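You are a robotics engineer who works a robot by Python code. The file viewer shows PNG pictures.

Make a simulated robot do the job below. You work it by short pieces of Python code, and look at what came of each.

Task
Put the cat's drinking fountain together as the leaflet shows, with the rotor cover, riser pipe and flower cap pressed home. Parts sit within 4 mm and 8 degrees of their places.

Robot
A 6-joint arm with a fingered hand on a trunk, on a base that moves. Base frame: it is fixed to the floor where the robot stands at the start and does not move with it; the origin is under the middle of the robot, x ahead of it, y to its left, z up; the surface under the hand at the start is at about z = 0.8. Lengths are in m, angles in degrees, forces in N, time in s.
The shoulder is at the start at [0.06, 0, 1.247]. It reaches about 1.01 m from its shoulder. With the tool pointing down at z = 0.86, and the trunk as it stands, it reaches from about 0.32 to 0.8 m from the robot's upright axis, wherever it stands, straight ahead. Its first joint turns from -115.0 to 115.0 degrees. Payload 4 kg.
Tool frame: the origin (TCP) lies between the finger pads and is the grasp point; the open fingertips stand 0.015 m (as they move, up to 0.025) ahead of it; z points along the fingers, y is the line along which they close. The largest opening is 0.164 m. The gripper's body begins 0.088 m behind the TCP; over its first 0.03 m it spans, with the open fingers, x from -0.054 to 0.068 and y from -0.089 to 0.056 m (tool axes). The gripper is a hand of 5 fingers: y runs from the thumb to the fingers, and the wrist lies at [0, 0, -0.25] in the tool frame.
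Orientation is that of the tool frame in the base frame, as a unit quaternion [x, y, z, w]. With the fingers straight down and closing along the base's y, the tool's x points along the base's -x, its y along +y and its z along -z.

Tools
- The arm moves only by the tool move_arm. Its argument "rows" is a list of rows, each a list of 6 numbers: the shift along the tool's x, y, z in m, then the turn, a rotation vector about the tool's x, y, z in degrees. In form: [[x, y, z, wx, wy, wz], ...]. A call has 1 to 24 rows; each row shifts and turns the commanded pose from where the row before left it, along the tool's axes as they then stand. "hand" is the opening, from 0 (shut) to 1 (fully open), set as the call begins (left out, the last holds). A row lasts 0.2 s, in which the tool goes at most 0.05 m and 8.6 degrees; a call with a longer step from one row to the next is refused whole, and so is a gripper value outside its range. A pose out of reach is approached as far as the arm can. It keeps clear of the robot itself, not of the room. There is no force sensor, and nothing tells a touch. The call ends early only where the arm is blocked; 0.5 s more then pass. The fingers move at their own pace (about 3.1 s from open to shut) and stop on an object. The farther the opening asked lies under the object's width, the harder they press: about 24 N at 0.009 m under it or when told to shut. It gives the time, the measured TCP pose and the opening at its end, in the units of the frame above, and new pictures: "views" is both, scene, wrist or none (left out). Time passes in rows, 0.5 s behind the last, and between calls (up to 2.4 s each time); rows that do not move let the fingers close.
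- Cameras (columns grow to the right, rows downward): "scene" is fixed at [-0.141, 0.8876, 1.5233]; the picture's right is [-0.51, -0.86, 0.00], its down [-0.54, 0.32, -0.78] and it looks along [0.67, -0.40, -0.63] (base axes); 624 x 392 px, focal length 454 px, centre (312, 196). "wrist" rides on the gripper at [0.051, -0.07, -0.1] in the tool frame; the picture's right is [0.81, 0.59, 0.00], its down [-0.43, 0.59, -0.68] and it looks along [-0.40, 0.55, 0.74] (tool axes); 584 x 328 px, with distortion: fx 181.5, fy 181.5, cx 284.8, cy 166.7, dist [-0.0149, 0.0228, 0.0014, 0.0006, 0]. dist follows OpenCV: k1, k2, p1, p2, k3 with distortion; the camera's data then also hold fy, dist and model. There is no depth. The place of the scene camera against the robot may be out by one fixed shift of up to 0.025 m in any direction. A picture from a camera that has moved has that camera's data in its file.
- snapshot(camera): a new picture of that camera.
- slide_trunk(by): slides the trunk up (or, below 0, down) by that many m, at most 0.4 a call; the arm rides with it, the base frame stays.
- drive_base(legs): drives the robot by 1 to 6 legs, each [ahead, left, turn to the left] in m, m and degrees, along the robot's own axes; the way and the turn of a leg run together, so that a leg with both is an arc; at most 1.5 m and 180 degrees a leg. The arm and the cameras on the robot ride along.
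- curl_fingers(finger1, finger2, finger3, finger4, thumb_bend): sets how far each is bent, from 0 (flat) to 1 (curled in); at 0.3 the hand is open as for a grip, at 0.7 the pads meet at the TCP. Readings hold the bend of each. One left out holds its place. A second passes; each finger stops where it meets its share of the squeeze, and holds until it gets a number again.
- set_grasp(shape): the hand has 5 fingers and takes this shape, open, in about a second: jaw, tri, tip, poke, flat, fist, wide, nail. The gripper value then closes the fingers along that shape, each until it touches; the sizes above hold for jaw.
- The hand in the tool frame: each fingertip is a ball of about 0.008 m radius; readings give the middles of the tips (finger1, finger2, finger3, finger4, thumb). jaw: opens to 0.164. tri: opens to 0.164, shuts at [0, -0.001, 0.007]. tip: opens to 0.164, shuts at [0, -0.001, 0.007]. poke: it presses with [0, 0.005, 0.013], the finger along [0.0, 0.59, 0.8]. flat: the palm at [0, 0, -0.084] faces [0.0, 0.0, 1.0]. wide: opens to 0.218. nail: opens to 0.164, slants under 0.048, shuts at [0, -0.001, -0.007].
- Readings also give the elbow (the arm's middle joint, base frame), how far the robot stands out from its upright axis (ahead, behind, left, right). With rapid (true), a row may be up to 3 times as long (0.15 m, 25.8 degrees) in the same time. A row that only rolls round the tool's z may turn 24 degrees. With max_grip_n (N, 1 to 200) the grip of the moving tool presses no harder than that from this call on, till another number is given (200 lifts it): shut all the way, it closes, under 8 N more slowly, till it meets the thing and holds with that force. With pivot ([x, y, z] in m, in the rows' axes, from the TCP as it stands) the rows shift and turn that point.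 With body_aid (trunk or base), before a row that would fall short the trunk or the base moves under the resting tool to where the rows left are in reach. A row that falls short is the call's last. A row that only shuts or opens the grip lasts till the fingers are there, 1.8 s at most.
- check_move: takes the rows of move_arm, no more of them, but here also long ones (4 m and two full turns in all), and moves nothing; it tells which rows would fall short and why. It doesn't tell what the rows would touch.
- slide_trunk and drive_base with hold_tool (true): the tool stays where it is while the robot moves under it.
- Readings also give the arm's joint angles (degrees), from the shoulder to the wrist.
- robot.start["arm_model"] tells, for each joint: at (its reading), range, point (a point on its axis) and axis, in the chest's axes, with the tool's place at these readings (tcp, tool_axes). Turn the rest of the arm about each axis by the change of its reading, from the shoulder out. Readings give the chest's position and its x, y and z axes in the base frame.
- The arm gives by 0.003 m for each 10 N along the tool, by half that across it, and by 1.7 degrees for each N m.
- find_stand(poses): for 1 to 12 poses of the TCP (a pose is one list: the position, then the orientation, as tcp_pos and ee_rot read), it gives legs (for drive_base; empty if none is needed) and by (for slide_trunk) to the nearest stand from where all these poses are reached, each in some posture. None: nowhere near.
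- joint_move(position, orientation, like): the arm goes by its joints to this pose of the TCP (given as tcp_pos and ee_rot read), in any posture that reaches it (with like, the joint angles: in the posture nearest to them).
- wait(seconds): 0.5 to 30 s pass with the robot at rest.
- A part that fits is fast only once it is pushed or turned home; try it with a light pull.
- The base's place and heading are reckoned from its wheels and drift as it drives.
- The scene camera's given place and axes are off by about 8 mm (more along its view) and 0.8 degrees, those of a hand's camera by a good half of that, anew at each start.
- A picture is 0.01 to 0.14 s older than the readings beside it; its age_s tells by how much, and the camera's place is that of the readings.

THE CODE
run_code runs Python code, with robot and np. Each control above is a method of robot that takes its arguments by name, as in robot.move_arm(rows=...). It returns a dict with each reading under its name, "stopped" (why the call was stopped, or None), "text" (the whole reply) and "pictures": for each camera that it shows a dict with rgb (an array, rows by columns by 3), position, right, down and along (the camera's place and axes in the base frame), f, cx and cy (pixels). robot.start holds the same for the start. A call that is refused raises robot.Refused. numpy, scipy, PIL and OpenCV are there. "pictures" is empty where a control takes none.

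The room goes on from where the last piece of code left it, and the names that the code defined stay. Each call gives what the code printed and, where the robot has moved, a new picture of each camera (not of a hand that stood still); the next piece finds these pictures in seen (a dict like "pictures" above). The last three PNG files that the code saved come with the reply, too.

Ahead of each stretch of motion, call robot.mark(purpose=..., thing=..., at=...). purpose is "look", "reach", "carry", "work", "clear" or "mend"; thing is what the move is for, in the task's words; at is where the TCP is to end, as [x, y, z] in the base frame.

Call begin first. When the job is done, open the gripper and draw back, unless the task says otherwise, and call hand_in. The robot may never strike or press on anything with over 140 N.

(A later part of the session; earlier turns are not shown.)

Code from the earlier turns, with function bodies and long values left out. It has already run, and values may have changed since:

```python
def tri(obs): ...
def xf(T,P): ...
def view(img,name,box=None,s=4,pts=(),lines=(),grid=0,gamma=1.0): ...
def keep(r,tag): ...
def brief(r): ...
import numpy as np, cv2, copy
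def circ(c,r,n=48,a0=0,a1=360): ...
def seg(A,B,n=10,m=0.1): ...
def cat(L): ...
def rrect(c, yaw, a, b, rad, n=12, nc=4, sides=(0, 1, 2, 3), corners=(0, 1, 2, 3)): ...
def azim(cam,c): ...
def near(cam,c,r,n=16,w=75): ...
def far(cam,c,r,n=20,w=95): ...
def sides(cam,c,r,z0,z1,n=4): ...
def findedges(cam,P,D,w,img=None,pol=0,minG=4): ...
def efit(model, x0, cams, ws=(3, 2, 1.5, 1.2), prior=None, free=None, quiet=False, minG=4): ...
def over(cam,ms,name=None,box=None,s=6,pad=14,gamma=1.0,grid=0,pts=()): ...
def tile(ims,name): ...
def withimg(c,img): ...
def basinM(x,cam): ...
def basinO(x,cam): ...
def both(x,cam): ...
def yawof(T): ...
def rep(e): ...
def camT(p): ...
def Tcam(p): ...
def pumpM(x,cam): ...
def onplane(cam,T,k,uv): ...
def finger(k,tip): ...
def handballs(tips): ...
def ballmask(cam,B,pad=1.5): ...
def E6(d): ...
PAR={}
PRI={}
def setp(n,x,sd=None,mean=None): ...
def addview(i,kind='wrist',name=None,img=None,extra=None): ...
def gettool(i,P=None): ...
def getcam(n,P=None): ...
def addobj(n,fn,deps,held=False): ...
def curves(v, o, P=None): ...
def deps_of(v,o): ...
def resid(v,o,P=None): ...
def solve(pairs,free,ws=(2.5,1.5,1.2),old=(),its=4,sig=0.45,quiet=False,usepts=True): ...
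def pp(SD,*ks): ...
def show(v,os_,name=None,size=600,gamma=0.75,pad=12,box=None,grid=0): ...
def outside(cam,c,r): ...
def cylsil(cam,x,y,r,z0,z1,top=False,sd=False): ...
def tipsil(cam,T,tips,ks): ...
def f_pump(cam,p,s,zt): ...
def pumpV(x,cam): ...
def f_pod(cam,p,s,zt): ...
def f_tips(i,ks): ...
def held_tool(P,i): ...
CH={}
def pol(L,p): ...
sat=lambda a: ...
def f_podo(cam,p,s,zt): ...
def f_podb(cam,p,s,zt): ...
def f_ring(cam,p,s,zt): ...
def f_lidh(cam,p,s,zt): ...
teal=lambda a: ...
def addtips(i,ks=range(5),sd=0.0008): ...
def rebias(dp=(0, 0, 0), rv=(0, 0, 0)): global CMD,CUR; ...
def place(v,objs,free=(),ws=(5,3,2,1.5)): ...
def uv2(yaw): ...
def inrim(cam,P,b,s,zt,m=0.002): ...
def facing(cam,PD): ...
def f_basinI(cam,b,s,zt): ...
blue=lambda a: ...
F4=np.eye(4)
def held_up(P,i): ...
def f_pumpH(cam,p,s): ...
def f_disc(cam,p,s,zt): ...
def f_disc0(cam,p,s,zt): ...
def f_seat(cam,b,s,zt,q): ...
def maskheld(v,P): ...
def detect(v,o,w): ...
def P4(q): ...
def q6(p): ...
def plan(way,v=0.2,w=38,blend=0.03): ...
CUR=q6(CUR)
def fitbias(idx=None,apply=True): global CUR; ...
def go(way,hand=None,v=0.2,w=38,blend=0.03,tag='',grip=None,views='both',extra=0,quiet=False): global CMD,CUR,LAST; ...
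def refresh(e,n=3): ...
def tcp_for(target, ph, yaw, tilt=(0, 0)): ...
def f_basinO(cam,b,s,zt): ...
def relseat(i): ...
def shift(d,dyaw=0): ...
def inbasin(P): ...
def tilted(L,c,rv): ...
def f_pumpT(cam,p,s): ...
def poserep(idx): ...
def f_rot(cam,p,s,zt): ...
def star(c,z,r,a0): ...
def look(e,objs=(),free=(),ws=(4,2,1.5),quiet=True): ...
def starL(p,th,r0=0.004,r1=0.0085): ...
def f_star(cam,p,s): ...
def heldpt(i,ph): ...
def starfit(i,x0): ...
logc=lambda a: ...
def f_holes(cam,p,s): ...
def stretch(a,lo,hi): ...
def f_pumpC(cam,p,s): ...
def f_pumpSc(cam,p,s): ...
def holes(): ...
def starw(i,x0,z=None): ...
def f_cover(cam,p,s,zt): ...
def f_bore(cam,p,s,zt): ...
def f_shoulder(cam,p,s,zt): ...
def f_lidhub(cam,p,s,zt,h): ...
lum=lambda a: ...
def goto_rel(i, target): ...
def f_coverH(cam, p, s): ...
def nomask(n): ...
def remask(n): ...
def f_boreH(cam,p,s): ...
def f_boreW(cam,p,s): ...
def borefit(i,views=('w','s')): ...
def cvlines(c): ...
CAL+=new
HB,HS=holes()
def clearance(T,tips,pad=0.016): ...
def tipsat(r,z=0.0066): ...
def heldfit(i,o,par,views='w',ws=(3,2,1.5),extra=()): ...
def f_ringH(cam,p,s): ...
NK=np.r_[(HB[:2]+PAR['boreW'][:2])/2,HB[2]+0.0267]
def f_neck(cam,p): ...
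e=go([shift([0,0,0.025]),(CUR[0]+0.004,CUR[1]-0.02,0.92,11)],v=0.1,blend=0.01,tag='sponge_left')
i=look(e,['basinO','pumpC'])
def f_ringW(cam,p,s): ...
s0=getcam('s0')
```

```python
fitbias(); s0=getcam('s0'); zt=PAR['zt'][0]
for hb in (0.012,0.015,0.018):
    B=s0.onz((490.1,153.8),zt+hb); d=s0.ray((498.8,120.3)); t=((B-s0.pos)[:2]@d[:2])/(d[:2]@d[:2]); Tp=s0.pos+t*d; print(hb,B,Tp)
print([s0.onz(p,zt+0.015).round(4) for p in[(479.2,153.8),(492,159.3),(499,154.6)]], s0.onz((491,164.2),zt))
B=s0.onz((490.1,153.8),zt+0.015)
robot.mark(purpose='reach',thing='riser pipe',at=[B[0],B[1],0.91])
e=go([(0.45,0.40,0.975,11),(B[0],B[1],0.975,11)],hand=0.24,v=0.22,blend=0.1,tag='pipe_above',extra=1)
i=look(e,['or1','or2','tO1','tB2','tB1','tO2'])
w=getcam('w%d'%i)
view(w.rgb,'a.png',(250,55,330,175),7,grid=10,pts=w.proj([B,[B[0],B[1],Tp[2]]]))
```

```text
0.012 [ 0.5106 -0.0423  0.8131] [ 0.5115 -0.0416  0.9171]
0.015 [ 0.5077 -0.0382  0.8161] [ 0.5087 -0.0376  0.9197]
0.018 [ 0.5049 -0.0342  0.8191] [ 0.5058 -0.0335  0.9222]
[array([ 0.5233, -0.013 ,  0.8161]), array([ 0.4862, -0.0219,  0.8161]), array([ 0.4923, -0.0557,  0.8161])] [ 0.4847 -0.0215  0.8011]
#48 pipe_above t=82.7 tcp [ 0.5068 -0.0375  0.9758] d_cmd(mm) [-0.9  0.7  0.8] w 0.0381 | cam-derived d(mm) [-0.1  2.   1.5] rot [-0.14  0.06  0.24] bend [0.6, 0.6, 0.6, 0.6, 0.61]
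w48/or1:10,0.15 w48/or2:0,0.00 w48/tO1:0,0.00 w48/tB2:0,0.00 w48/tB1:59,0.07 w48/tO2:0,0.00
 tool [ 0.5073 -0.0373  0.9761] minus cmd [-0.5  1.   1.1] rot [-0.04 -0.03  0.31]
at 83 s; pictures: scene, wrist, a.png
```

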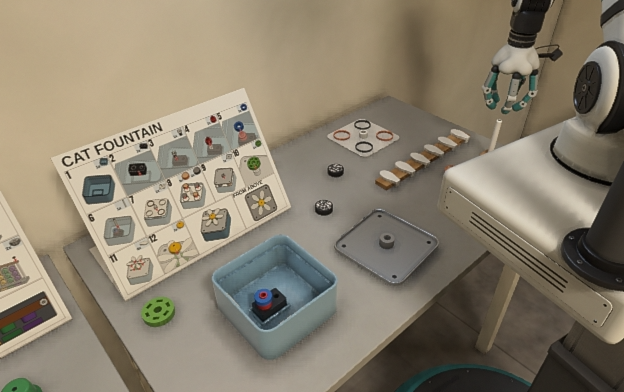

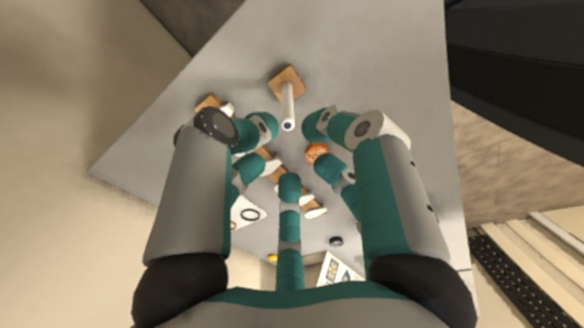

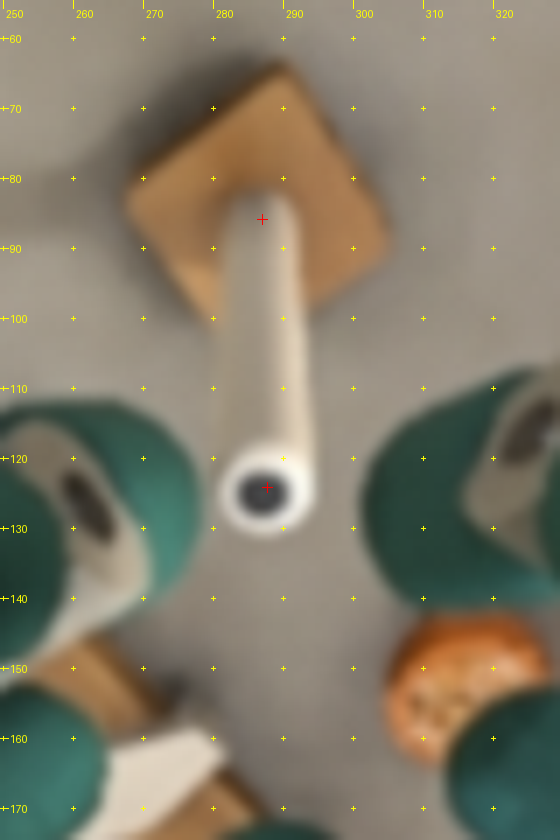

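```python
def f_ptop(cam,p,s): return [circ(p[:3],s[1],18)+(-1,)]+([far(cam,p[:3],s[0],14,90)+(1,),near(cam,p[:3],s[0],8,50)+(1,)] if cam.kind=='wrist' else [])
P,er=tri([(getcam('w48'),(287,125.1)),(getcam('s0'),(498.8,120.2))]); print(P,er)
P2,er=tri([(getcam('w48'),(286.5,86.4)),(getcam('s0'),(490.1,153.8))]); print(P2,er)
setp('ptop',P,0.003); setp('pipeS',[0.0065,0.0036],0.001); addobj('ptop',f_ptop,['ptop','pipeS'])
SD=solve([('w48','ptop'),('s0','ptop')],['ptop','pipeS'],ws=(2,1.5)); pp(SD)
P=PAR['ptop'].copy(); P[2]=P[2]
d=goto_rel(48,[P[0],P[1],P[2]+0.018])
e=go([shift(d*[1,1,0.5]),shift(d)],hand=0.2,v=0.08,blend=0.004,tag='pipe_near',extra=1)
i=look(e,['or1','tB1'])
SD=solve([('w48','ptop'),('s0','ptop'),('w%d'%i,'ptop')],['ptop','pipeS'],ws=(2.5,1.5)); pp(SD); print('tool minus top',((gettool(i)[:3,3]-PAR['ptop'])*1e3).round(1))
addtips(i); 
tile([show('w%d'%i,['ptop','tips%d'%i],size=500,pad=10),show('s%d'%i,['ptop','tips%d'%i],size=500,pad=6)],'a.png')
```

```text
[ 0.5087 -0.0369  0.9204] [array([ 0.3, -0.3]), array([-0.1, -0.1])]
[ 0.5083 -0.0381  0.8161] [array([ 0.2, -0.3]), array([-0.2, -0.1])]
w48/ptop:40,0.18 s0/ptop:16,0.09
  ptop [ 0.5086 -0.0371  0.9212] sd(e-3) [0.1 0.2 0.3]
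  pipeS [0.0065 0.0033] sd(e-3) [0.1 0.1]
#49 pipe_near t=83.9 tcp [ 0.5101 -0.0369  0.9382] d_cmd(mm) [1.  1.2 0.1] w 0.0312 | cam-derived d(mm) [0.9 3.5 1.4] rot [-0.17 -0.04  0.18] bend [0.62, 0.62, 0.62, 0.62, 0.62]
w49/or1:4,0.31 w49/tB1:47,0.08
 tool [ 0.5094 -0.0358  0.939 ] minus cmd [0.3 2.3 0.9] rot [-0.1  -0.06  0.26]
w48/ptop:39,0.30 s0/ptop:17,0.23 w49/ptop:40,0.30
  ptop [ 0.5086 -0.0368  0.9219] sd(e-3) [0.1 0.2 0.3]
  pipeS [0.0061 0.0033] sd(e-3) [0.1 0.1]
tool minus top [ 0.8  1.1 17.1]
at 84 s; pictures: scene, wrist, a.png
```

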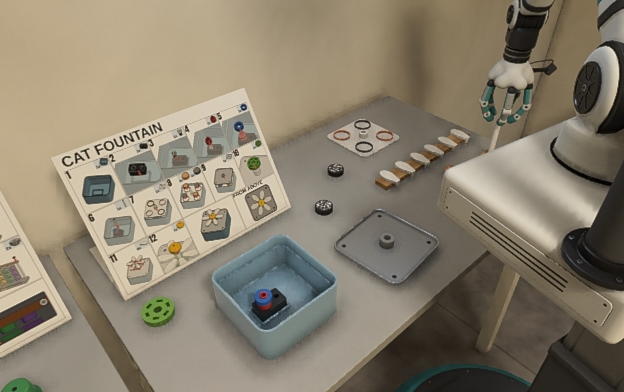

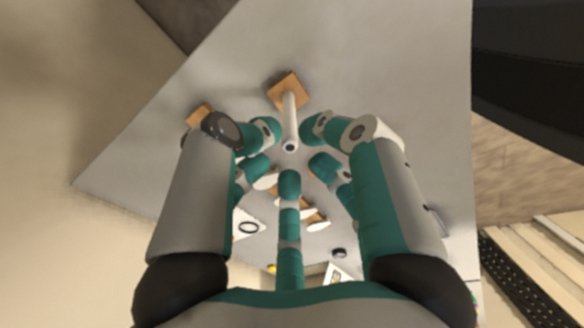

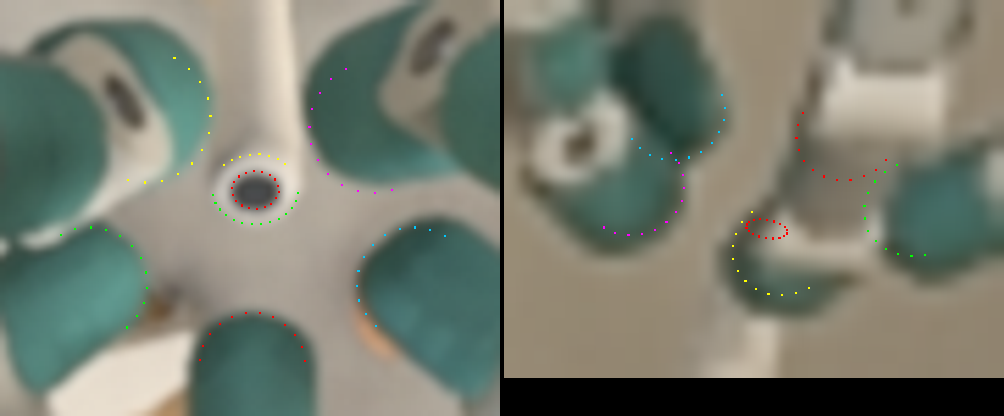

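```python
e=go([shift([-0.0008,-0.0013,-0.012]),shift([-0.0008,-0.0013,-0.036])],v=0.07,blend=0.003,tag='pipe_down',views='none')
e=go([],hand=0,grip=14,tag='pipe_grip',extra=2); e['contact']=True; i0=look(e,['tB1']); print(np.array(e['r']['fingertips']))
robot.mark(purpose='carry',thing='riser pipe',at=[HS[0],HS[1],0.925])
e=go([shift([0,0,0.035])],v=0.04,tag='pipe_out',extra=1); i=look(e,['tB1']); print(np.array(e['r']['fingertips']))
def axl(k): w=getcam('w%d'%k); T=gettool(k)@F4; return [w.proj(xf(T,[[0,0,0.019],[0,0,-0.099]]))]
tile([view(getcam('w%d'%k).rgb,None,(255,65,325,205),5,gamma=0.8,lines=axl(k)) for k in(i0,i)]+[view(getcam('s%d'%i).rgb,None,(475,85,525,155),10,gamma=0.8)],'a.png')
```

```text
#50 pipe_down t=85.2 tcp [ 0.5083 -0.038   0.9022] d_cmd(mm) [0.  1.4 0.1] w 0.0314 bend [0.62, 0.62, 0.62, 0.62, 0.62]
#51 pipe_grip t=87.0 tcp [ 0.5081 -0.0379  0.9022] d_cmd(mm) [-0.2  1.5  0.1] w 0.0084 | cam-derived d(mm) [-0.8  1.   2.3] rot [-0.15 -0.06  0.31] bend [0.68, 0.68, 0.68, 0.69, 0.68]
w51/tB1:31,0.07
 tool [ 0.508  -0.0386  0.903 ] minus cmd [-0.2  0.9  0.9] rot [-0.14 -0.07  0.3 ]
[[ 0.0116 -0.0032  0.006 ]
 [ 0.007   0.0108  0.0063]
 [-0.0082  0.0098  0.007 ]
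 [-0.0109 -0.0021  0.0066]
 [-0.0004 -0.0109  0.0061]]
#52 pipe_out t=88.5 tcp [ 0.5091 -0.0377  0.9362] d_cmd(mm) [ 0.8  1.7 -0.9] w 0.0084 | cam-derived d(mm) [1.3 0.8 1.6] rot [-0.18 -0.15  0.26] bend [0.68, 0.68, 0.68, 0.69, 0.68]
w52/tB1:27,0.07
 tool [ 0.5089 -0.0386  0.9373] minus cmd [0.7 0.9 0.2] rot [-0.19 -0.13  0.28]
[[ 0.0116 -0.0032  0.006 ]
 [ 0.007   0.0108  0.0063]
 [-0.0082  0.0098  0.007 ]
 [-0.0109 -0.0021  0.0066]
 [-0.0004 -0.0109  0.0061]]
at 89 s; pictures: scene, wrist, a.png
```

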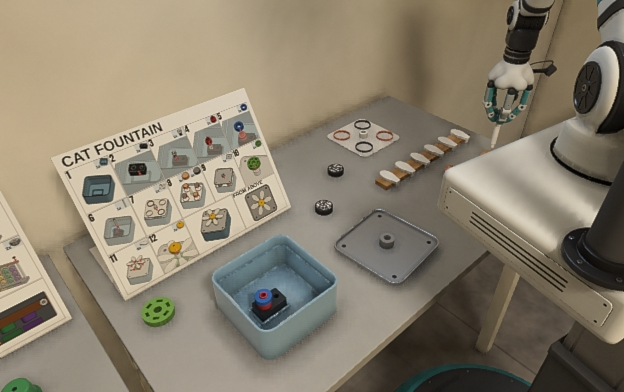

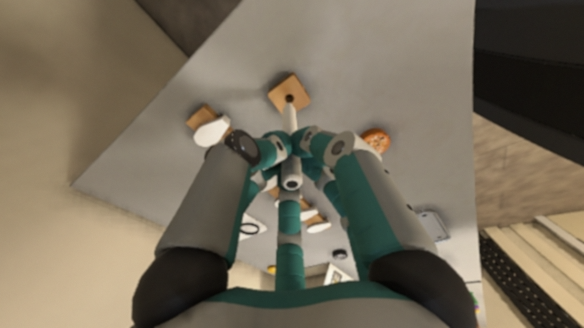

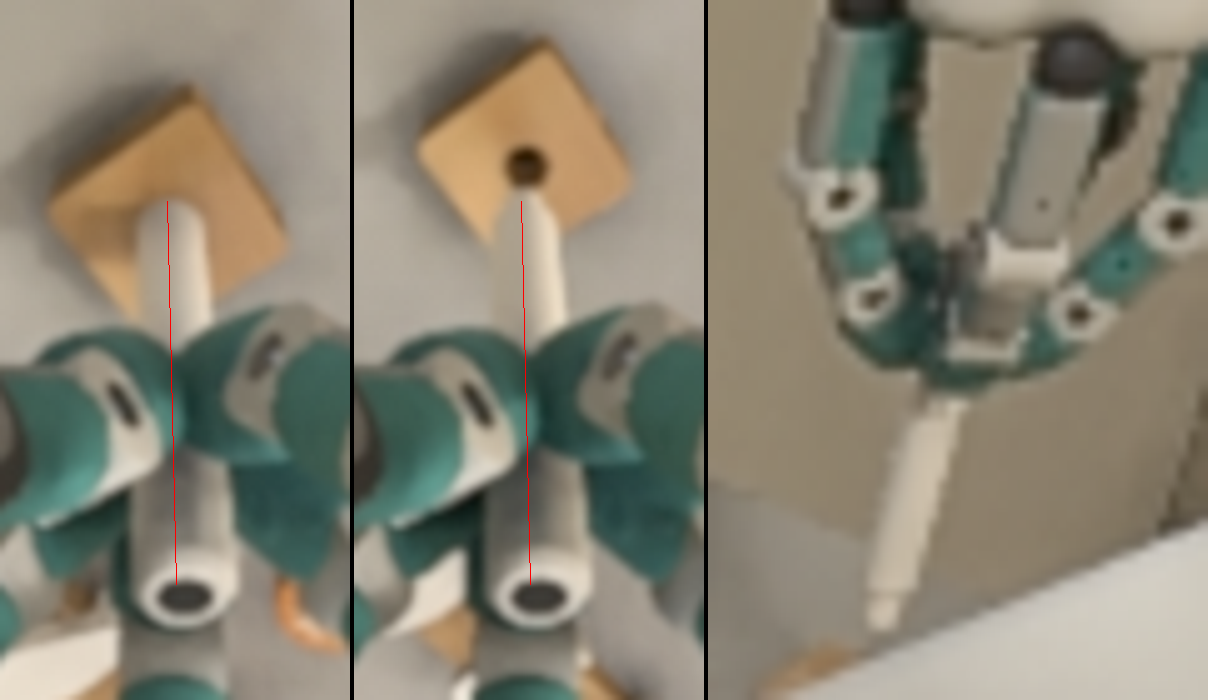

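```python
HB,HS=holes()
e=go([(0.50,0.10,1.0,11),(0.46,0.42,1.005,11),(HS[0],HS[1],1.005,11),(HS[0],HS[1],0.952,11)],v=0.2,blend=0.035,tag='pipe_over',extra=2)
i=look(e,['basinO','pumpC']); print(np.array(e['r']['fingertips']))
def axl(k,kind='w'): w=getcam(kind+'%d'%k); T=gettool(k)@F4; return w.proj(xf(T,[[0,0,0.019],[0,0,-0.087],[0,0,-0.099]]))
s=getcam('s%d'%i); p=s.proj(HS); w=getcam('w%d'%i)
tile([view(w.rgb,None,(260,75,320,135),11,gamma=0.8,grid=10,pts=list(axl(i))+[w.proj(HS)]),view(s.rgb,None,(p[0]-22,p[1]-62,p[0]+22,p[1]+8),11,gamma=0.8,grid=10,pts=list(axl(i,'s'))+[p])],'a.png')
```

```text
#53 pipe_over t=94.1 tcp [0.363  0.693  0.9501] d_cmd(mm) [ 0.5  0.4 -1.9] w 0.0086 | cam-derived d(mm) [ 2.   0.5 -0.6] rot [-0.17 -0.12  0.26] bend [0.69, 0.68, 0.68, 0.69, 0.68]
w53/basinO:65,0.15 w53/pumpC:56,0.67
 tool [0.3629 0.6921 0.9514] minus cmd [ 0.4 -0.5 -0.6] rot [-0.13 -0.04  0.14]
[[ 0.0116 -0.0032  0.006 ]
 [ 0.0078  0.0105  0.0063]
 [-0.0088  0.0103  0.0054]
 [-0.0109 -0.0021  0.0066]
 [-0.0004 -0.0109  0.0061]]
at 94 s; pictures: scene, wrist, a.png
```

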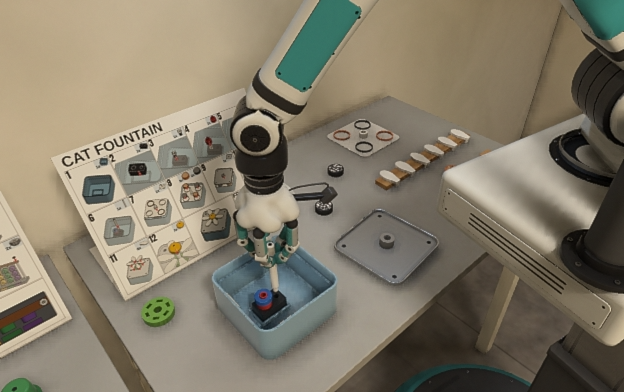

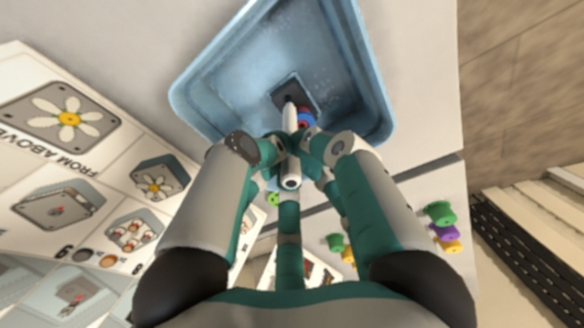

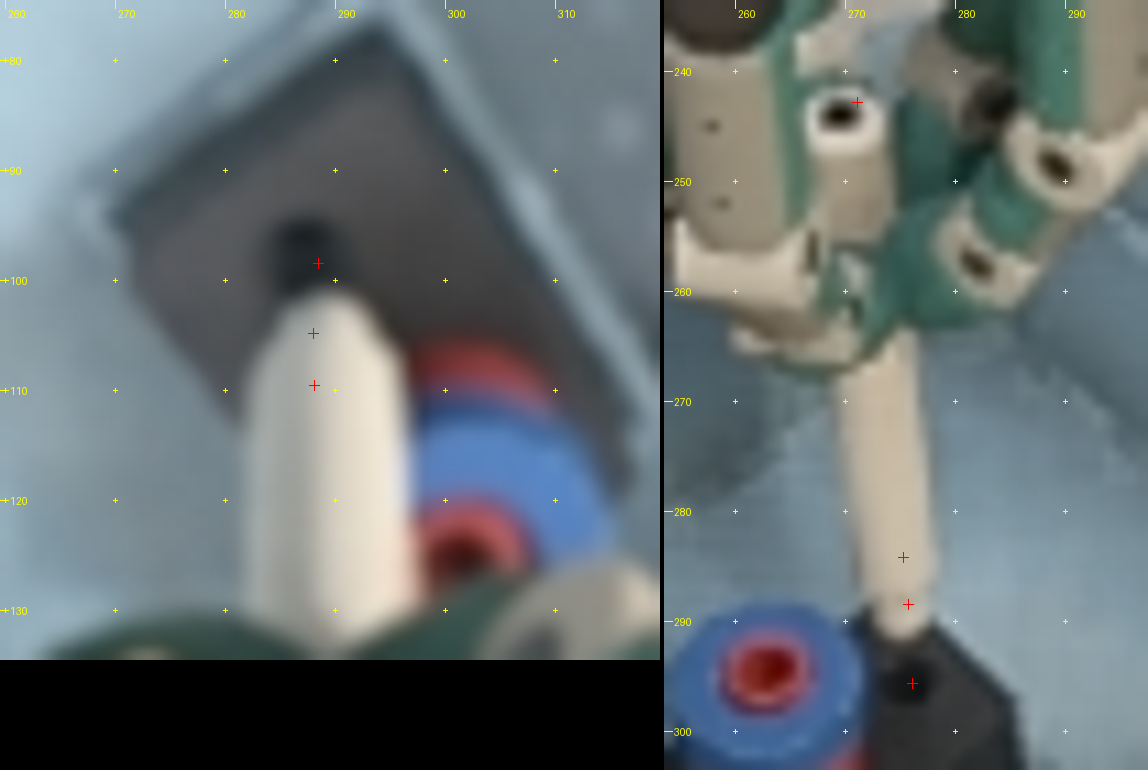

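```python
def f_pumpD(cam,p,s):
    uu,vv=uv2(p[2]); c=np.array([p[0],p[1],p[3]]); m=rrect(c,p[2],s[0],s[1],0.004,nc=0,n=10)
    return [m+(1,(m[0]-c)@uu<-0.002),circ(c-uu*s[4],s[5],20)+(-1,)]
setp('pumpD',PAR['pumpC'],[0.003,0.003,4,0.0003]); addobj('pumpD',f_pumpD,['pumpD','pumpCS']); CH['pumpD']=CH['pumpC']
def f_outlet(cam,p,s,r): uu,vv=uv2(p[2]); return [circ(np.array([p[0],p[1],p[3]])-uu*s[4],r[0] if cam.kind=='wrist' else r[1],16)+(-1,)]
setp('outS',[0.005,0.004],0.001); addobj('outlet',f_outlet,['pumpD','pumpCS','outS']); CH['outlet']=lambda a:150*np.log(a[...,0]+10)
def f_pumpSD(cam,p,s):
    uu,vv=uv2(p[2]); c=np.array([p[0],p[1],p[3]]); m=rrect(c,p[2],s[0]+0.0004,s[1]+0.0004,0.004,nc=0,n=10); k=((m[0]-c)@uu<-0.005)
    return [m+(-1,(facing(cam,m)<0)&k),m+(1,(facing(cam,m)>0))]
addobj('pumpSD',f_pumpSD,['pumpD','pumpCS'])
new=[('w%d'%k,o) for k in(37,42,43,44,47) for o in('pumpD','outlet','basinO')]+[('w53','basinO'),('s37','pumpSD'),('s37','outlet'),('s48','pumpSD'),('s48','outlet'),('s52','outlet'),('s52','pumpSD')]
SD=solve(new,['pumpD','outS']+['p%d'%k for k in(37,42,43,44,47,53)],ws=(2.5,1.5,1.5),quiet=True); pp(SD,'pumpD','outS'); print(PAR['pumpC'])
HS=np.array([*PAR['pumpD'][:2],PAR['pumpD'][3]])-uv2(PAR['pumpD'][2])[0]*PAR['pumpCS'][4]; print('HS',HS,inbasin(HS))
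w=getcam('w53'); s=getcam('s53'); print('outlet px',w.proj(HS),s.proj(HS),tri([(w,(287.2,98.2)),(s,(275.7,295.7))]))
def f_pipeH(cam,p,s):
    B=p[:3]; Tp=p[3:6]; ax=(Tp-B)/np.linalg.norm(Tp-B); v=cam.pos-(B+ax*0.03); n=np.cross(ax,v); n/=np.linalg.norm(n)
    sd=cat([seg(B+ax*0.016+n*s[0],B+ax*0.06+n*s[0],12,0),seg(B+ax*0.06-n*s[0],B+ax*0.016-n*s[0],12,0)])
    return [sd+(0,),near(cam,B,s[2],14,88)+(1,),circ(Tp,s[1],16)+(-1,)]
Ti=np.linalg.inv(gettool(53)@F4); Bw,er=tri([(w,(289.3,105.0)),(s,(275.1,290.0))]); Tw,er2=tri([(w,(291.6,183.6)),(s,(269.6,244.1))]); print(xf(Ti,Bw),er,xf(Ti,Tw),er2)
setp('pipeH',np.r_[xf(Ti,Bw),xf(Ti,Tw)],0.003); setp('pipeHS',[0.0063,0.0033,0.0042],0.0005); addobj('pipeH',f_pipeH,['pipeH','pipeHS'],held_up); CH['pipeH']=lambda a:a[...,0]
heldfit(53,'pipeH','pipeH','ws',ws=(2,1.5),extra=['pipeHS'])
print('spigot minus outlet',((heldpt(53,PAR['pipeH'][:3])-HS)*1e3).round(1),'top minus outlet',((heldpt(53,PAR['pipeH'][3:])-HS)*1e3).round(1))
tile([show('w53',['pipeH','outlet'],size=700,pad=8),show('s53',['pipeH','outlet'],size=700,pad=8),show('w47',['pumpD','outlet'],size=400,pad=5)],'a.png')
```

```text
pumpD [  0.3596   0.7093 101.6514   0.8322] sd(e-3) [  0.1   0.1 386.5   0.2]
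  outS [0.005  0.0043] sd(e-3) [0.1 0.1]
[  0.3592   0.7091 101.1655   0.8325]
HS [0.363  0.6928 0.8322] [[ 1.4798  0.0086 31.1254]]
outlet px [288.0883  98.8084] [275.9067 295.621 ] (array([0.3642, 0.6926, 0.8304]), [array([-0.1,  0.2]), array([0.1, 0.1])])
[-0.0004  0.002  -0.1014] [array([-0. ,  0.1]), array([0.1, 0. ])] [0.0005 0.0031 0.0181] [array([ 0.2, -0.3]), array([-0.1, -0.1])]
w53/pipeH:50,0.12 s53/pipeH:54,0.31
  pipeH [-0.0004  0.0015 -0.0999  0.0012  0.0029  0.0178] sd(e-3) [0.2 0.2 0.7 0.2 0.3 0.3]
  pipeHS [0.0072 0.0034 0.0045] sd(e-3) [0.1 0.1 0.3]
spigot minus outlet [-0.9  0.3 19.1] top minus outlet [  0.4   2.3 136.7]
at 94 s; pictures: a.png
```

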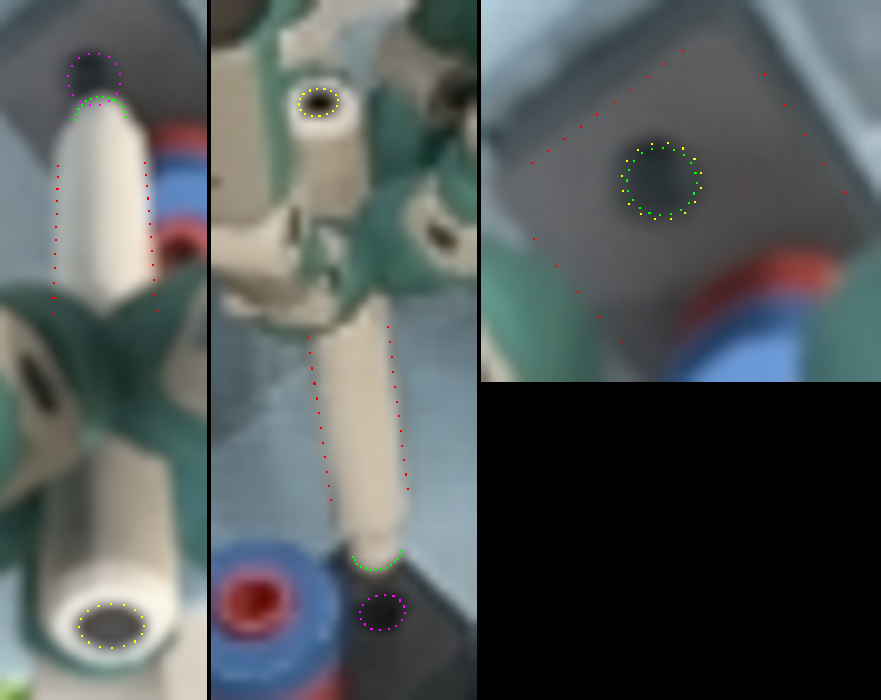

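```python
e=go([shift([0.0014,-0.0005,-0.016])],v=0.025,tag='pipe_pre',extra=1)
i=look(e,['basinO','pumpD'])
PRI['pipeH']=(PAR['pipeH'].copy(),np.array([0.002,0.002,0.0003,0.002,0.002,0.0003])); heldfit(i,'pipeH','pipeH','ws',ws=(2,1.5))
print('spigot minus outlet',((heldpt(i,PAR['pipeH'][:3])-HS)*1e3).round(1))
w=getcam('w%d'%i); s=getcam('s%d'%i); p=w.proj(HS); p2=s.proj(HS)
tile([show('w%d'%i,['pipeH','outlet'],size=550,box=(p[0]-16,p[1]-12,p[0]+16,p[1]+20),gamma=0.5),show('s%d'%i,['pipeH','outlet'],size=550,box=(p2[0]-10,p2[1]-14,p2[0]+10,p2[1]+6),gamma=0.5)],'a.png')
```

```text
#54 pipe_pre t=95.4 tcp [0.3641 0.691  0.9359] d_cmd(mm) [ 0.2 -1.1 -0.1] w 0.0086 | cam-derived d(mm) [-0.   0.2  2.1] rot [-0.23 -0.1   0.37] bend [0.69, 0.68, 0.68, 0.69, 0.68]
w54/basinO:69,0.15 w54/pumpD:18,0.99
 tool [0.3635 0.6908 0.9373] minus cmd [-0.3 -1.3  1.3] rot [-0.17 -0.03  0.23]
w54/pipeH:50,0.13 s54/pipeH:54,0.30
  pipeH [-0.0005  0.0016 -0.1     0.0012  0.0029  0.0177] sd(e-3) [0.2 0.2 0.3 0.2 0.2 0.2]
spigot minus outlet [-0.2 -0.8  5.2]
at 95 s; pictures: scene, wrist, a.png
```

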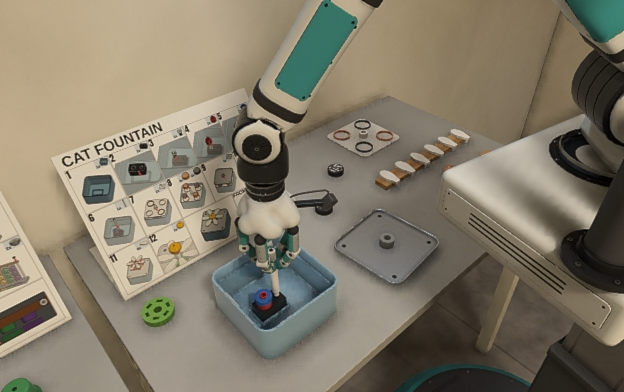

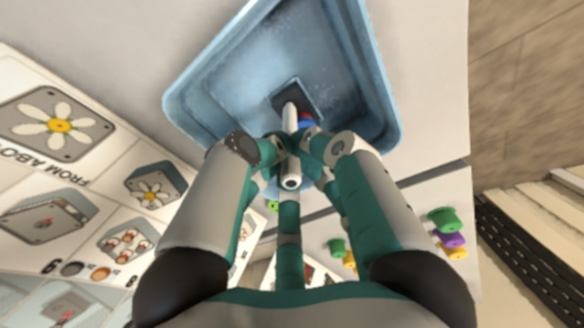

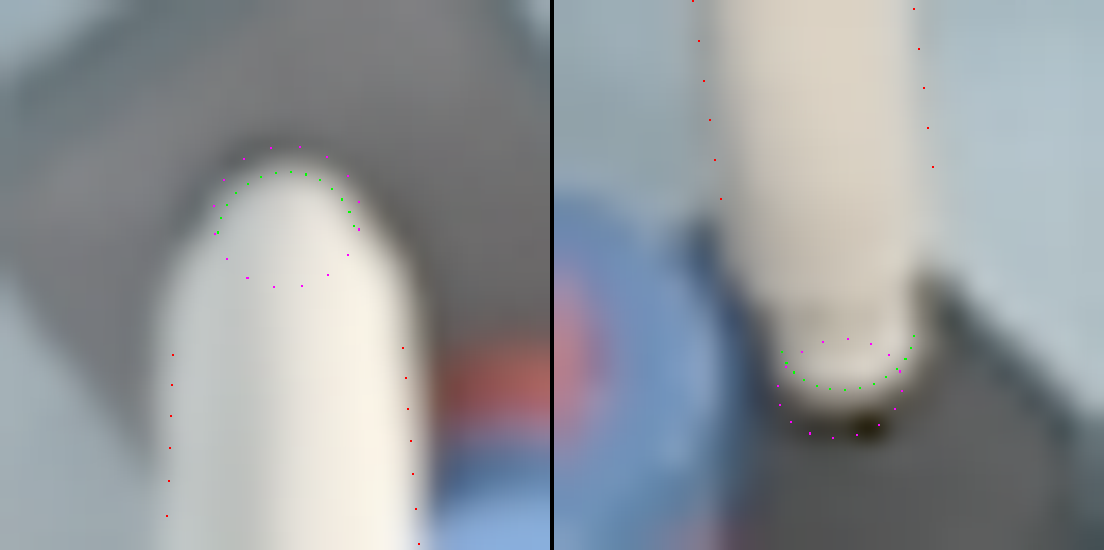

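```python
e=go([shift([0.0006,0.0004,-0.002]),shift([0.0006,0.0004,-0.011])],v=0.015,blend=0.001,tag='pipe_in1',extra=0)
i=look(e,['basinO'])
def pipetop(i,views='ws'):
    def f(cam,p,s): return [circ(p[:3],s[1],16)+(-1,)]
    if 'ptH' not in PAR: setp('ptH',PAR['pipeH'][3:],0.003)
    setp('ptH',PAR['ptH'],0.003); addobj('ptH',f,['ptH','pipeHS'],held_up); CH['ptH']=lambda a:a[...,0]
    heldfit(i,'ptH','ptH',views,ws=(3,2,1.5)); print('top minus outlet',((heldpt(i,PAR['ptH'])-HS)*1e3).round(1))
pipetop(i)
w=getcam('w%d'%i); s=getcam('s%d'%i); p=w.proj(HS); p2=s.proj(HS)
tile([show('w%d'%i,['ptH','outlet'],size=600,box=(p[0]-25,p[1]-15,p[0]+25,200),gamma=0.6),show('s%d'%i,['ptH','outlet'],size=600,box=(p2[0]-20,p2[1]-55,p2[0]+15,p2[1]+10),gamma=0.6)],'a.png')
```

```text
#55 pipe_in1 t=96.9 tcp [0.3647 0.692  0.9233] d_cmd(mm) [ 0.2 -0.5 -1.7] w 0.0082 | cam-derived d(mm) [0.2 0.2 0.1] rot [-0.23 -0.06  0.31] bend [0.69, 0.68, 0.68, 0.69, 0.68]
w55/basinO:68,0.17
 tool [0.3641 0.6908 0.9252] minus cmd [-0.4 -1.7  0.2] rot [-0.22  0.04  0.21]
w55/ptH:16,0.09 s55/ptH:16,0.18
  ptH [0.0013 0.0033 0.0175] sd(e-3) [0.2 0.2 0.3]
top minus outlet [  1.7   1.5 110.5]
at 97 s; pictures: scene, wrist, a.png
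```

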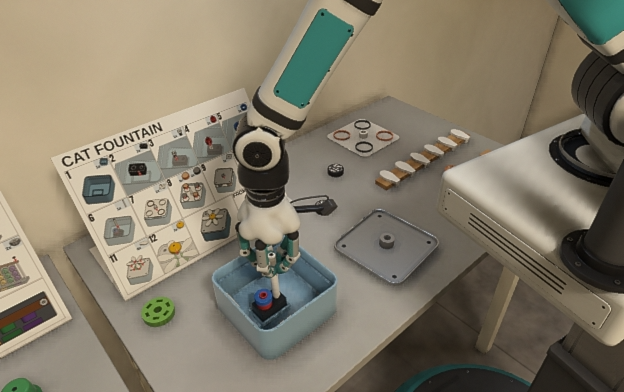

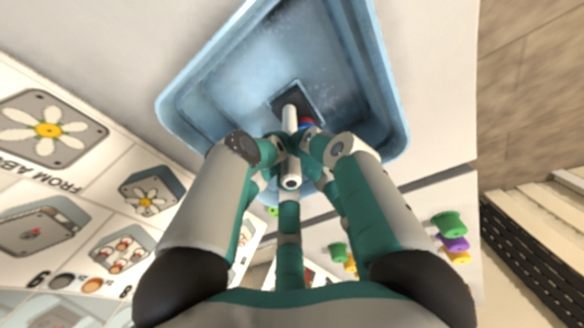

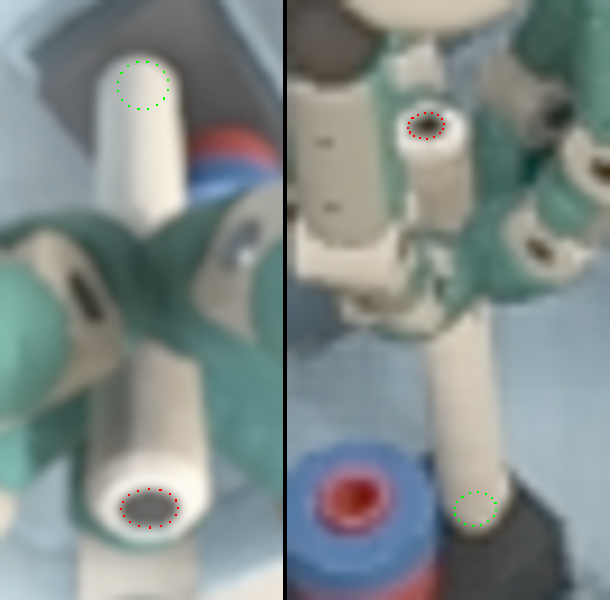

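```python
robot.mark(purpose='work',thing='riser pipe',at=[CUR[0]-0.0014,CUR[1]-0.001,0.92])
e=go([shift([-0.0014,-0.0011,-0.003]),shift([-0.0014,-0.0011,-0.0115])],v=0.012,blend=0.001,hand=0,grip=22,tag='pipe_press',extra=1); e['contact']=True
i=look(e,['basinO']); pipetop(i); print(np.array(e['r']['fingertips']))
w=getcam('w%d'%i); s=getcam('s%d'%i); p=w.proj(HS); p2=s.proj(HS)
tile([show('w%d'%i,['ptH','outlet'],size=600,box=(p[0]-25,p[1]-15,p[0]+25,200),gamma=0.6),show('s%d'%i,['ptH','outlet'],size=600,box=(p2[0]-20,p2[1]-55,p2[0]+15,p2[1]+10),gamma=0.6)],'a.png')
```

```text
#56 pipe_press t=98.7 tcp [0.3642 0.6921 0.9196] d_cmd(mm) [1.1 0.7 6.1] w 0.0090 | cam-derived d(mm) [1.5 1.4 6.7] rot [-0.01 -0.21  0.25] bend [0.69, 0.68, 0.68, 0.69, 0.68]
w56/basinO:46,0.10
 tool [0.3633 0.6917 0.9198] minus cmd [0.2 0.3 6.3] rot [-0.07 -0.19  0.26]
w56/ptH:16,0.06 s56/ptH:16,0.31
  ptH [0.0005 0.0018 0.0199] sd(e-3) [0.2 0.2 0.3]
top minus outlet [  0.4   0.8 107.4]
[[ 0.0096 -0.0026  0.0061]
 [ 0.007   0.0094  0.0063]
 [-0.008   0.0102  0.0058]
 [-0.0101 -0.0029  0.0058]
 [ 0.0003 -0.0111  0.0057]]
at 99 s; pictures: scene, wrist, a.png
```

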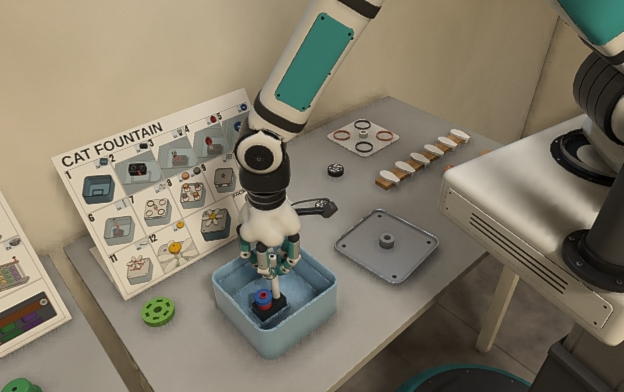

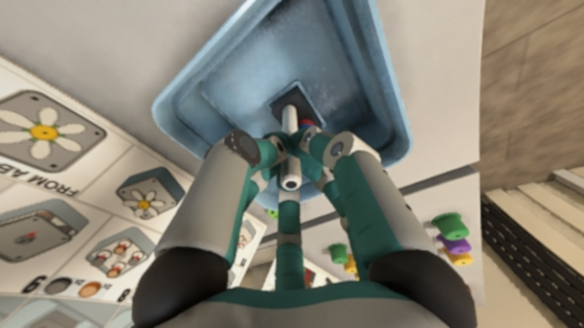

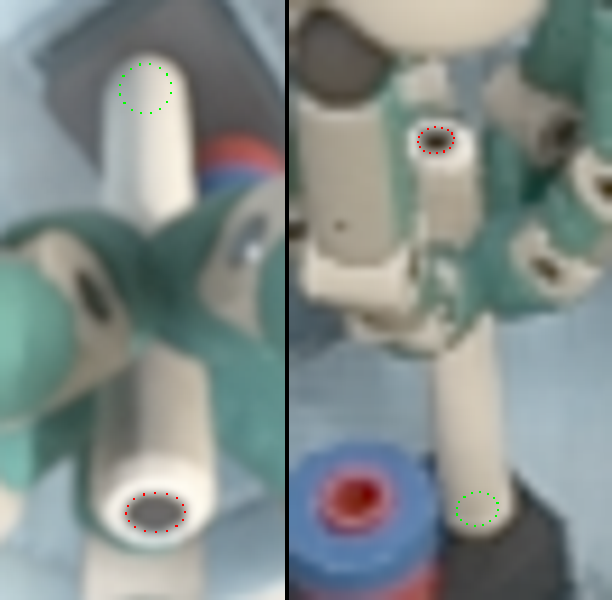

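```python
e=go([shift([0,0,0.0095])],v=0.015,tag='pipe_pull',extra=1); e['contact']=True
i=look(e,['basinO']); pipetop(i)
def spongez(k):
    setp('spX',PAR['spW'],[0.0003,0.0003,0.005]); addobj('spX',lambda cam,p:[circ(p,0.0043,16)+(-1,)],['spX']); PAR['spX'][:]=NK; PRI['spX'][0][:]=NK; CH['spX']=lambda a:a[...,1]
    nomask('s%d'%k); solve([('s%d'%k,'spX')],['spX'],ws=(2,1.5),quiet=True); remask('s%d'%k); return ((PAR['spX']-NK)*1e3).round(1)
for k in(53,55,56,i): print(k,spongez(k))
p2=getcam('s56').proj(HS)
tile([view(getcam('s%d'%k).rgb,None,(p2[0]-30,p2[1]-20,p2[0]+18,p2[1]+30),9,gamma=0.6,grid=10) for k in(56,i)],'a.png')
```

```text
#57 pipe_pull t=100.0 tcp [0.3641 0.6905 0.9221] d_cmd(mm) [ 1.  -0.9 -0.9] w 0.0091 | cam-derived d(mm) [ 0.2 -0.2  0.3] rot [-0.14 -0.03  0.19] bend [0.69, 0.68, 0.68, 0.69, 0.68]
w57/basinO:69,0.12
 tool [0.3635 0.6896 0.9231] minus cmd [ 0.4 -1.8  0.1] rot [-0.12  0.05  0.14]
w57/ptH:16,0.08 s57/ptH:16,0.33
  ptH [0.0011 0.0029 0.0179] sd(e-3) [0.2 0.2 0.3]
top minus outlet [  1.   -0.1 108.8]
53 [0.  0.1 0.9]
55 [0.  0.1 0.9]
56 [0.1 0.1 0.8]
57 [0.  0.1 3.1]
at 100 s; pictures: scene, wrist, a.png
```

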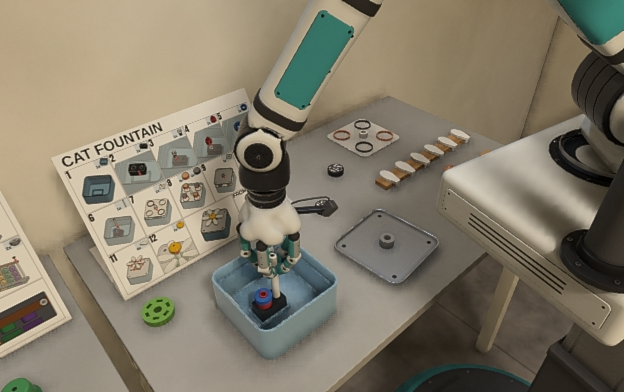

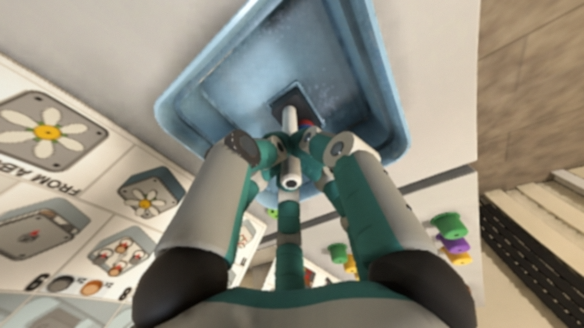

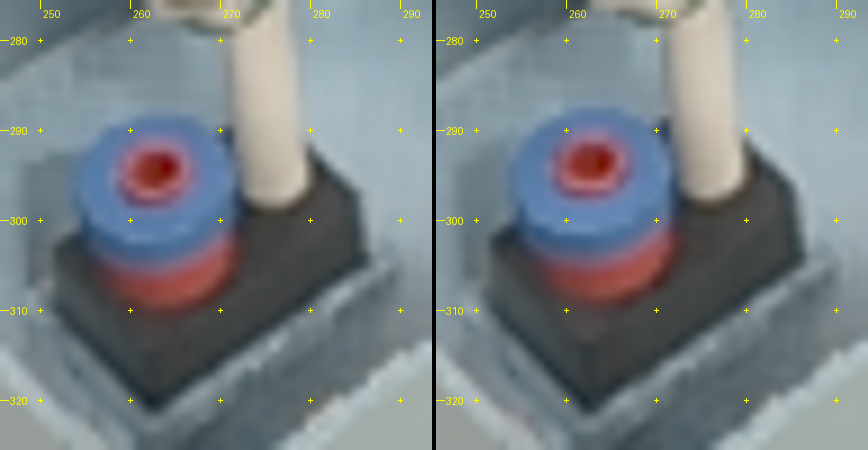

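```python
e=go([shift([-0.0005,-0.0004,-0.001]),shift([-0.0005,-0.0004,-0.003])],v=0.015,blend=0.0005,tag='pipe_back',views='none'); e['contact']=True
robot.mark(purpose='clear',thing='riser pipe',at=[CUR[0],CUR[1],0.98])
e=go([],hand=0.22,tag='pipe_open',extra=1,views='none'); e['contact']=True
e=go([shift([0,0,0.06])],v=0.1,hand=0.26,tag='pipe_left')
i=look(e,['basinO'])
setp('ptopB',HS+[0,0,0.107],0.003); addobj('ptopB',lambda cam,p,s:[circ(p[:3],s[1],16)+(-1,)],['ptopB','pipeHS']); CH['ptopB']=lambda a:a[...,0]
nomask('s%d'%i); SD=solve([('w%d'%i,'ptopB'),('s%d'%i,'ptopB')],['ptopB'],ws=(3,2,1.5)); remask('s%d'%i); pp(SD); print(inbasin(PAR['ptopB']))
zt=PAR['zt'][0]
R4=np.array([PAR[k] for k in('tO1','tB2','tO2','tB1')]); c=R4.mean(0); print(c,np.linalg.norm(R4-c,axis=1),np.degrees(np.arctan2(*(R4-c).T[::-1])))
def f_tray(cam,p,s,zt):
    top=rrect([p[0],p[1],zt[0]+s[2]],p[2],s[0],s[0],s[1],n=14,nc=4); bot=rrect([p[0],p[1],zt[0]],p[2],s[0],s[0],s[1],n=14,nc=4)
    return [top+(1,facing(cam,top)<0),bot+(1,facing(cam,bot)>0)]
def f_trayhub(cam,p,h,zt):
    z=zt[0]+h[1]; return [circ((p[0],p[1],z),h[2],18)+(-1,),near(cam,(p[0],p[1],z),h[0],14,75)+(1,)]
yw=np.mean(np.degrees(np.arctan2(*(R4-c).T[::-1]))-[-135,-45,45,135])
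setp('tray',[c[0],c[1],yw]); setp('trayS',[0.08,0.018,0.003],[0.003,0.004,0.001]); setp('trayHubS',[0.012,0.018,0.0078],[0.002,0.003,0.001])
addobj('tray',f_tray,['tray','trayS','zt']); addobj('trayhub',f_trayhub,['tray','trayHubS','zt'])
new=[(v_,o) for v_ in('s0','w1','w2','w3') for o in('tray','trayhub')]
SD=solve(new,['tray','trayS','trayHubS'],ws=(4,3,2,1.5)); pp(SD)
tile([show('w%d'%i,['ptopB','basinO'],size=400,box=(230,60,350,180)),show('s0',['tray','trayhub'],size=600,pad=5),show('w2',['tray','trayhub'],size=500,box=(30,90,135,200))],'a.png')
```

```text
#58 pipe_back t=100.7 tcp [0.3614 0.6912 0.9197] d_cmd(mm) [-1.2  0.2 -0.3] w 0.0091 bend [0.69, 0.68, 0.68, 0.69, 0.68]
#59 pipe_open t=102.3 tcp [0.3632 0.6914 0.9187] d_cmd(mm) [ 0.6  0.4 -1.3] w 0.0360 bend [0.61, 0.61, 0.61, 0.61, 0.61]
#60 pipe_left t=103.8 tcp [0.3611 0.6904 0.9784] d_cmd(mm) [-1.5 -0.6 -1.6] w 0.0428 | cam-derived d(mm) [0.4 0.2 1. ] rot [-0.2  -0.07  0.23] bend [0.6, 0.6, 0.59, 0.6, 0.59]
w60/basinO:62,0.12
 tool [0.3619 0.69   0.9803] minus cmd [-0.7 -1.   0.3] rot [-0.21 -0.04  0.18]
w60/ptopB:16,0.10 s60/ptopB:13,0.13
  ptopB [0.3637 0.6929 0.9381] sd(e-3) [0.2 0.2 0.4]
[[  1.3832  -0.6211 137.0314]]
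[0.7856 0.19  ] [0.0633 0.0638 0.0632 0.0635] [-123.3154  -33.259    56.9546  146.6739]
s0/tray:70,0.19 s0/trayhub:32,0.13 w1/tray:44,0.13 w1/trayhub:32,0.34 w2/tray:33,0.15 w2/trayhub:28,0.15 w3/tray:25,0.37 w3/trayhub:32,0.28
  tray [ 0.7866  0.1901 11.9007] sd(e-3) [  0.2   0.1 142.9]
  trayS [0.0803 0.0183 0.0019] sd(e-3) [0.2 0.7 0.2]
  trayHubS [0.0139 0.0174 0.007 ] sd(e-3) [0.3 0.2 0.1]
at 104 s; pictures: scene, wrist, a.png
```

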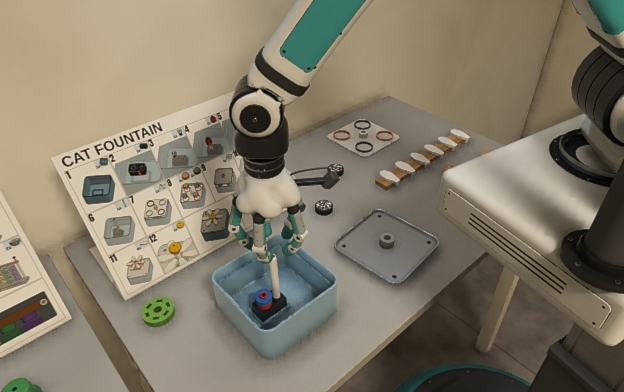

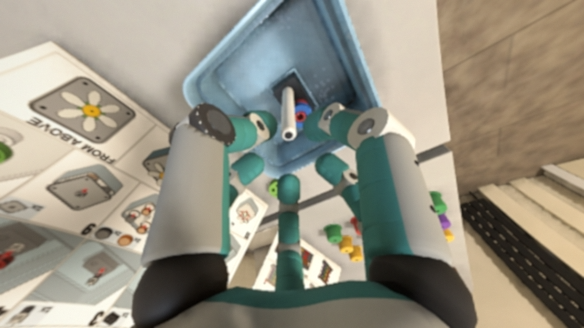

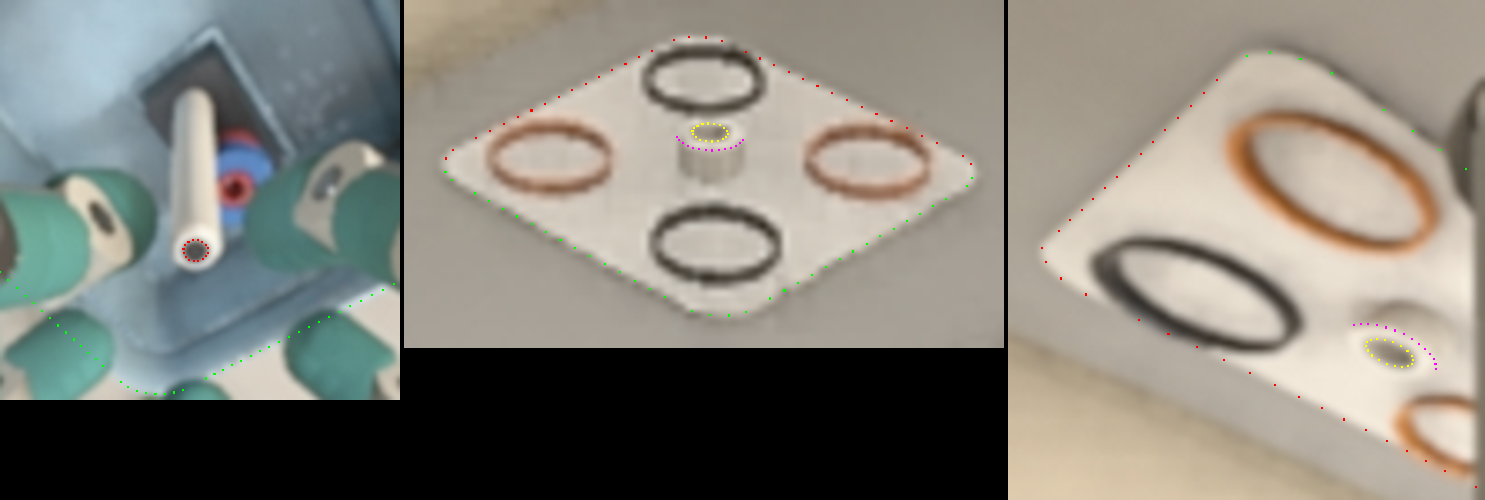

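```python
fitbias(); c=PAR['tray']
robot.mark(purpose='reach',thing='filter tray',at=[c[0],c[1],0.82])
e=go([(0.53,0.40,0.975,11.5),(c[0],c[1],0.92,11.9),(c[0],c[1],0.868,11.9)],v=0.22,blend=0.06,hand=0.26,tag='tray_above',extra=1)
i=look(e,['tray','tO1','tO2','tB1','tB2','trayhub'])
new=[(v_,o) for v_ in('s0','w1','w2','w%d'%i) for o in('tray','trayhub')]+[('w%d'%i,o) for o in['tO1','tO2','tB1','tB2']]
SD=solve(new,['p%d'%i,'tray','trayS','trayHubS','tO1','tO2','tB1','tB2','rOS','rBS'],ws=(2,1.5),old=[p for p in CAL if p[1] in('tO1','tO2','tB1','tB2')]); pp(SD)
print('tool minus hub',((gettool(i)[:2,3]-PAR['tray'][:2])*1e3).round(1),yawof(gettool(i)))
show('w%d'%i,['tray','trayhub','tO1','tO2','tB1','tB2'],'a.png',size=1100)
```

```text
#61 tray_above t=108.0 tcp [0.7856 0.1868 0.8657] d_cmd(mm) [-1.  -3.3 -2.3] w 0.0428 | cam-derived d(mm) [-0.9 -2.4 -1.2] rot [-0.04 -0.16 -0.15] bend [0.6, 0.59, 0.59, 0.6, 0.59]
w61/tray:32,0.26 w61/tO1:43,0.70 w61/tO2:36,0.46 w61/tB1:4,0.32 w61/tB2:20,0.64 w61/trayhub:25,0.45
 tool [0.7861 0.1882 0.8649] minus cmd [-0.5 -1.9 -3.1] rot [ 0.12 -0.2  -0.07]
s0/tray:70,0.17 s0/trayhub:32,0.18 w1/tray:44,0.12 w1/trayhub:32,0.37 w2/tray:33,0.11 w2/trayhub:28,0.27 w61/tray:32,0.09 w61/trayhub:27,0.22 w61/tO1:60,0.15 w61/tO2:41,0.20 w61/tB1:4,0.09 w61/tB2:21,0.26
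  p61 [-0.0002  0.001   0.0007 -0.0023 -0.0008 -0.0013] sd(e-3) [0.2 0.1 0.2 1.7 1.7 1.3]
  tray [ 0.7859  0.19   11.7274] sd(e-3) [  0.2   0.1 109.4]
  trayS [0.0803 0.0184 0.0022] sd(e-3) [0.1 0.6 0.3]
  trayHubS [0.0133 0.0177 0.0073] sd(e-3) [0.2 0.2 0.1]
  tO1 [0.7511 0.1371] sd(e-3) [0.2 0.1]
  tO2 [0.8206 0.2429] sd(e-3) [0.2 0.2]
  tB1 [0.7324 0.2249] sd(e-3) [0.2 0.2]
  tB2 [0.8387 0.1551] sd(e-3) [0.3 0.1]
  rOS [0.0253 0.0223 0.0024 0.0049] sd(e-3) [0.1 0.1 0.1 0.2]
  rBS [0.0251 0.0225 0.0026 0.0053] sd(e-3) [0.1 0.2 0.2 0.2]
tool minus hub [-0.3 -1.8] 11.825037714573378
at 108 s; pictures: scene, wrist, a.png
```

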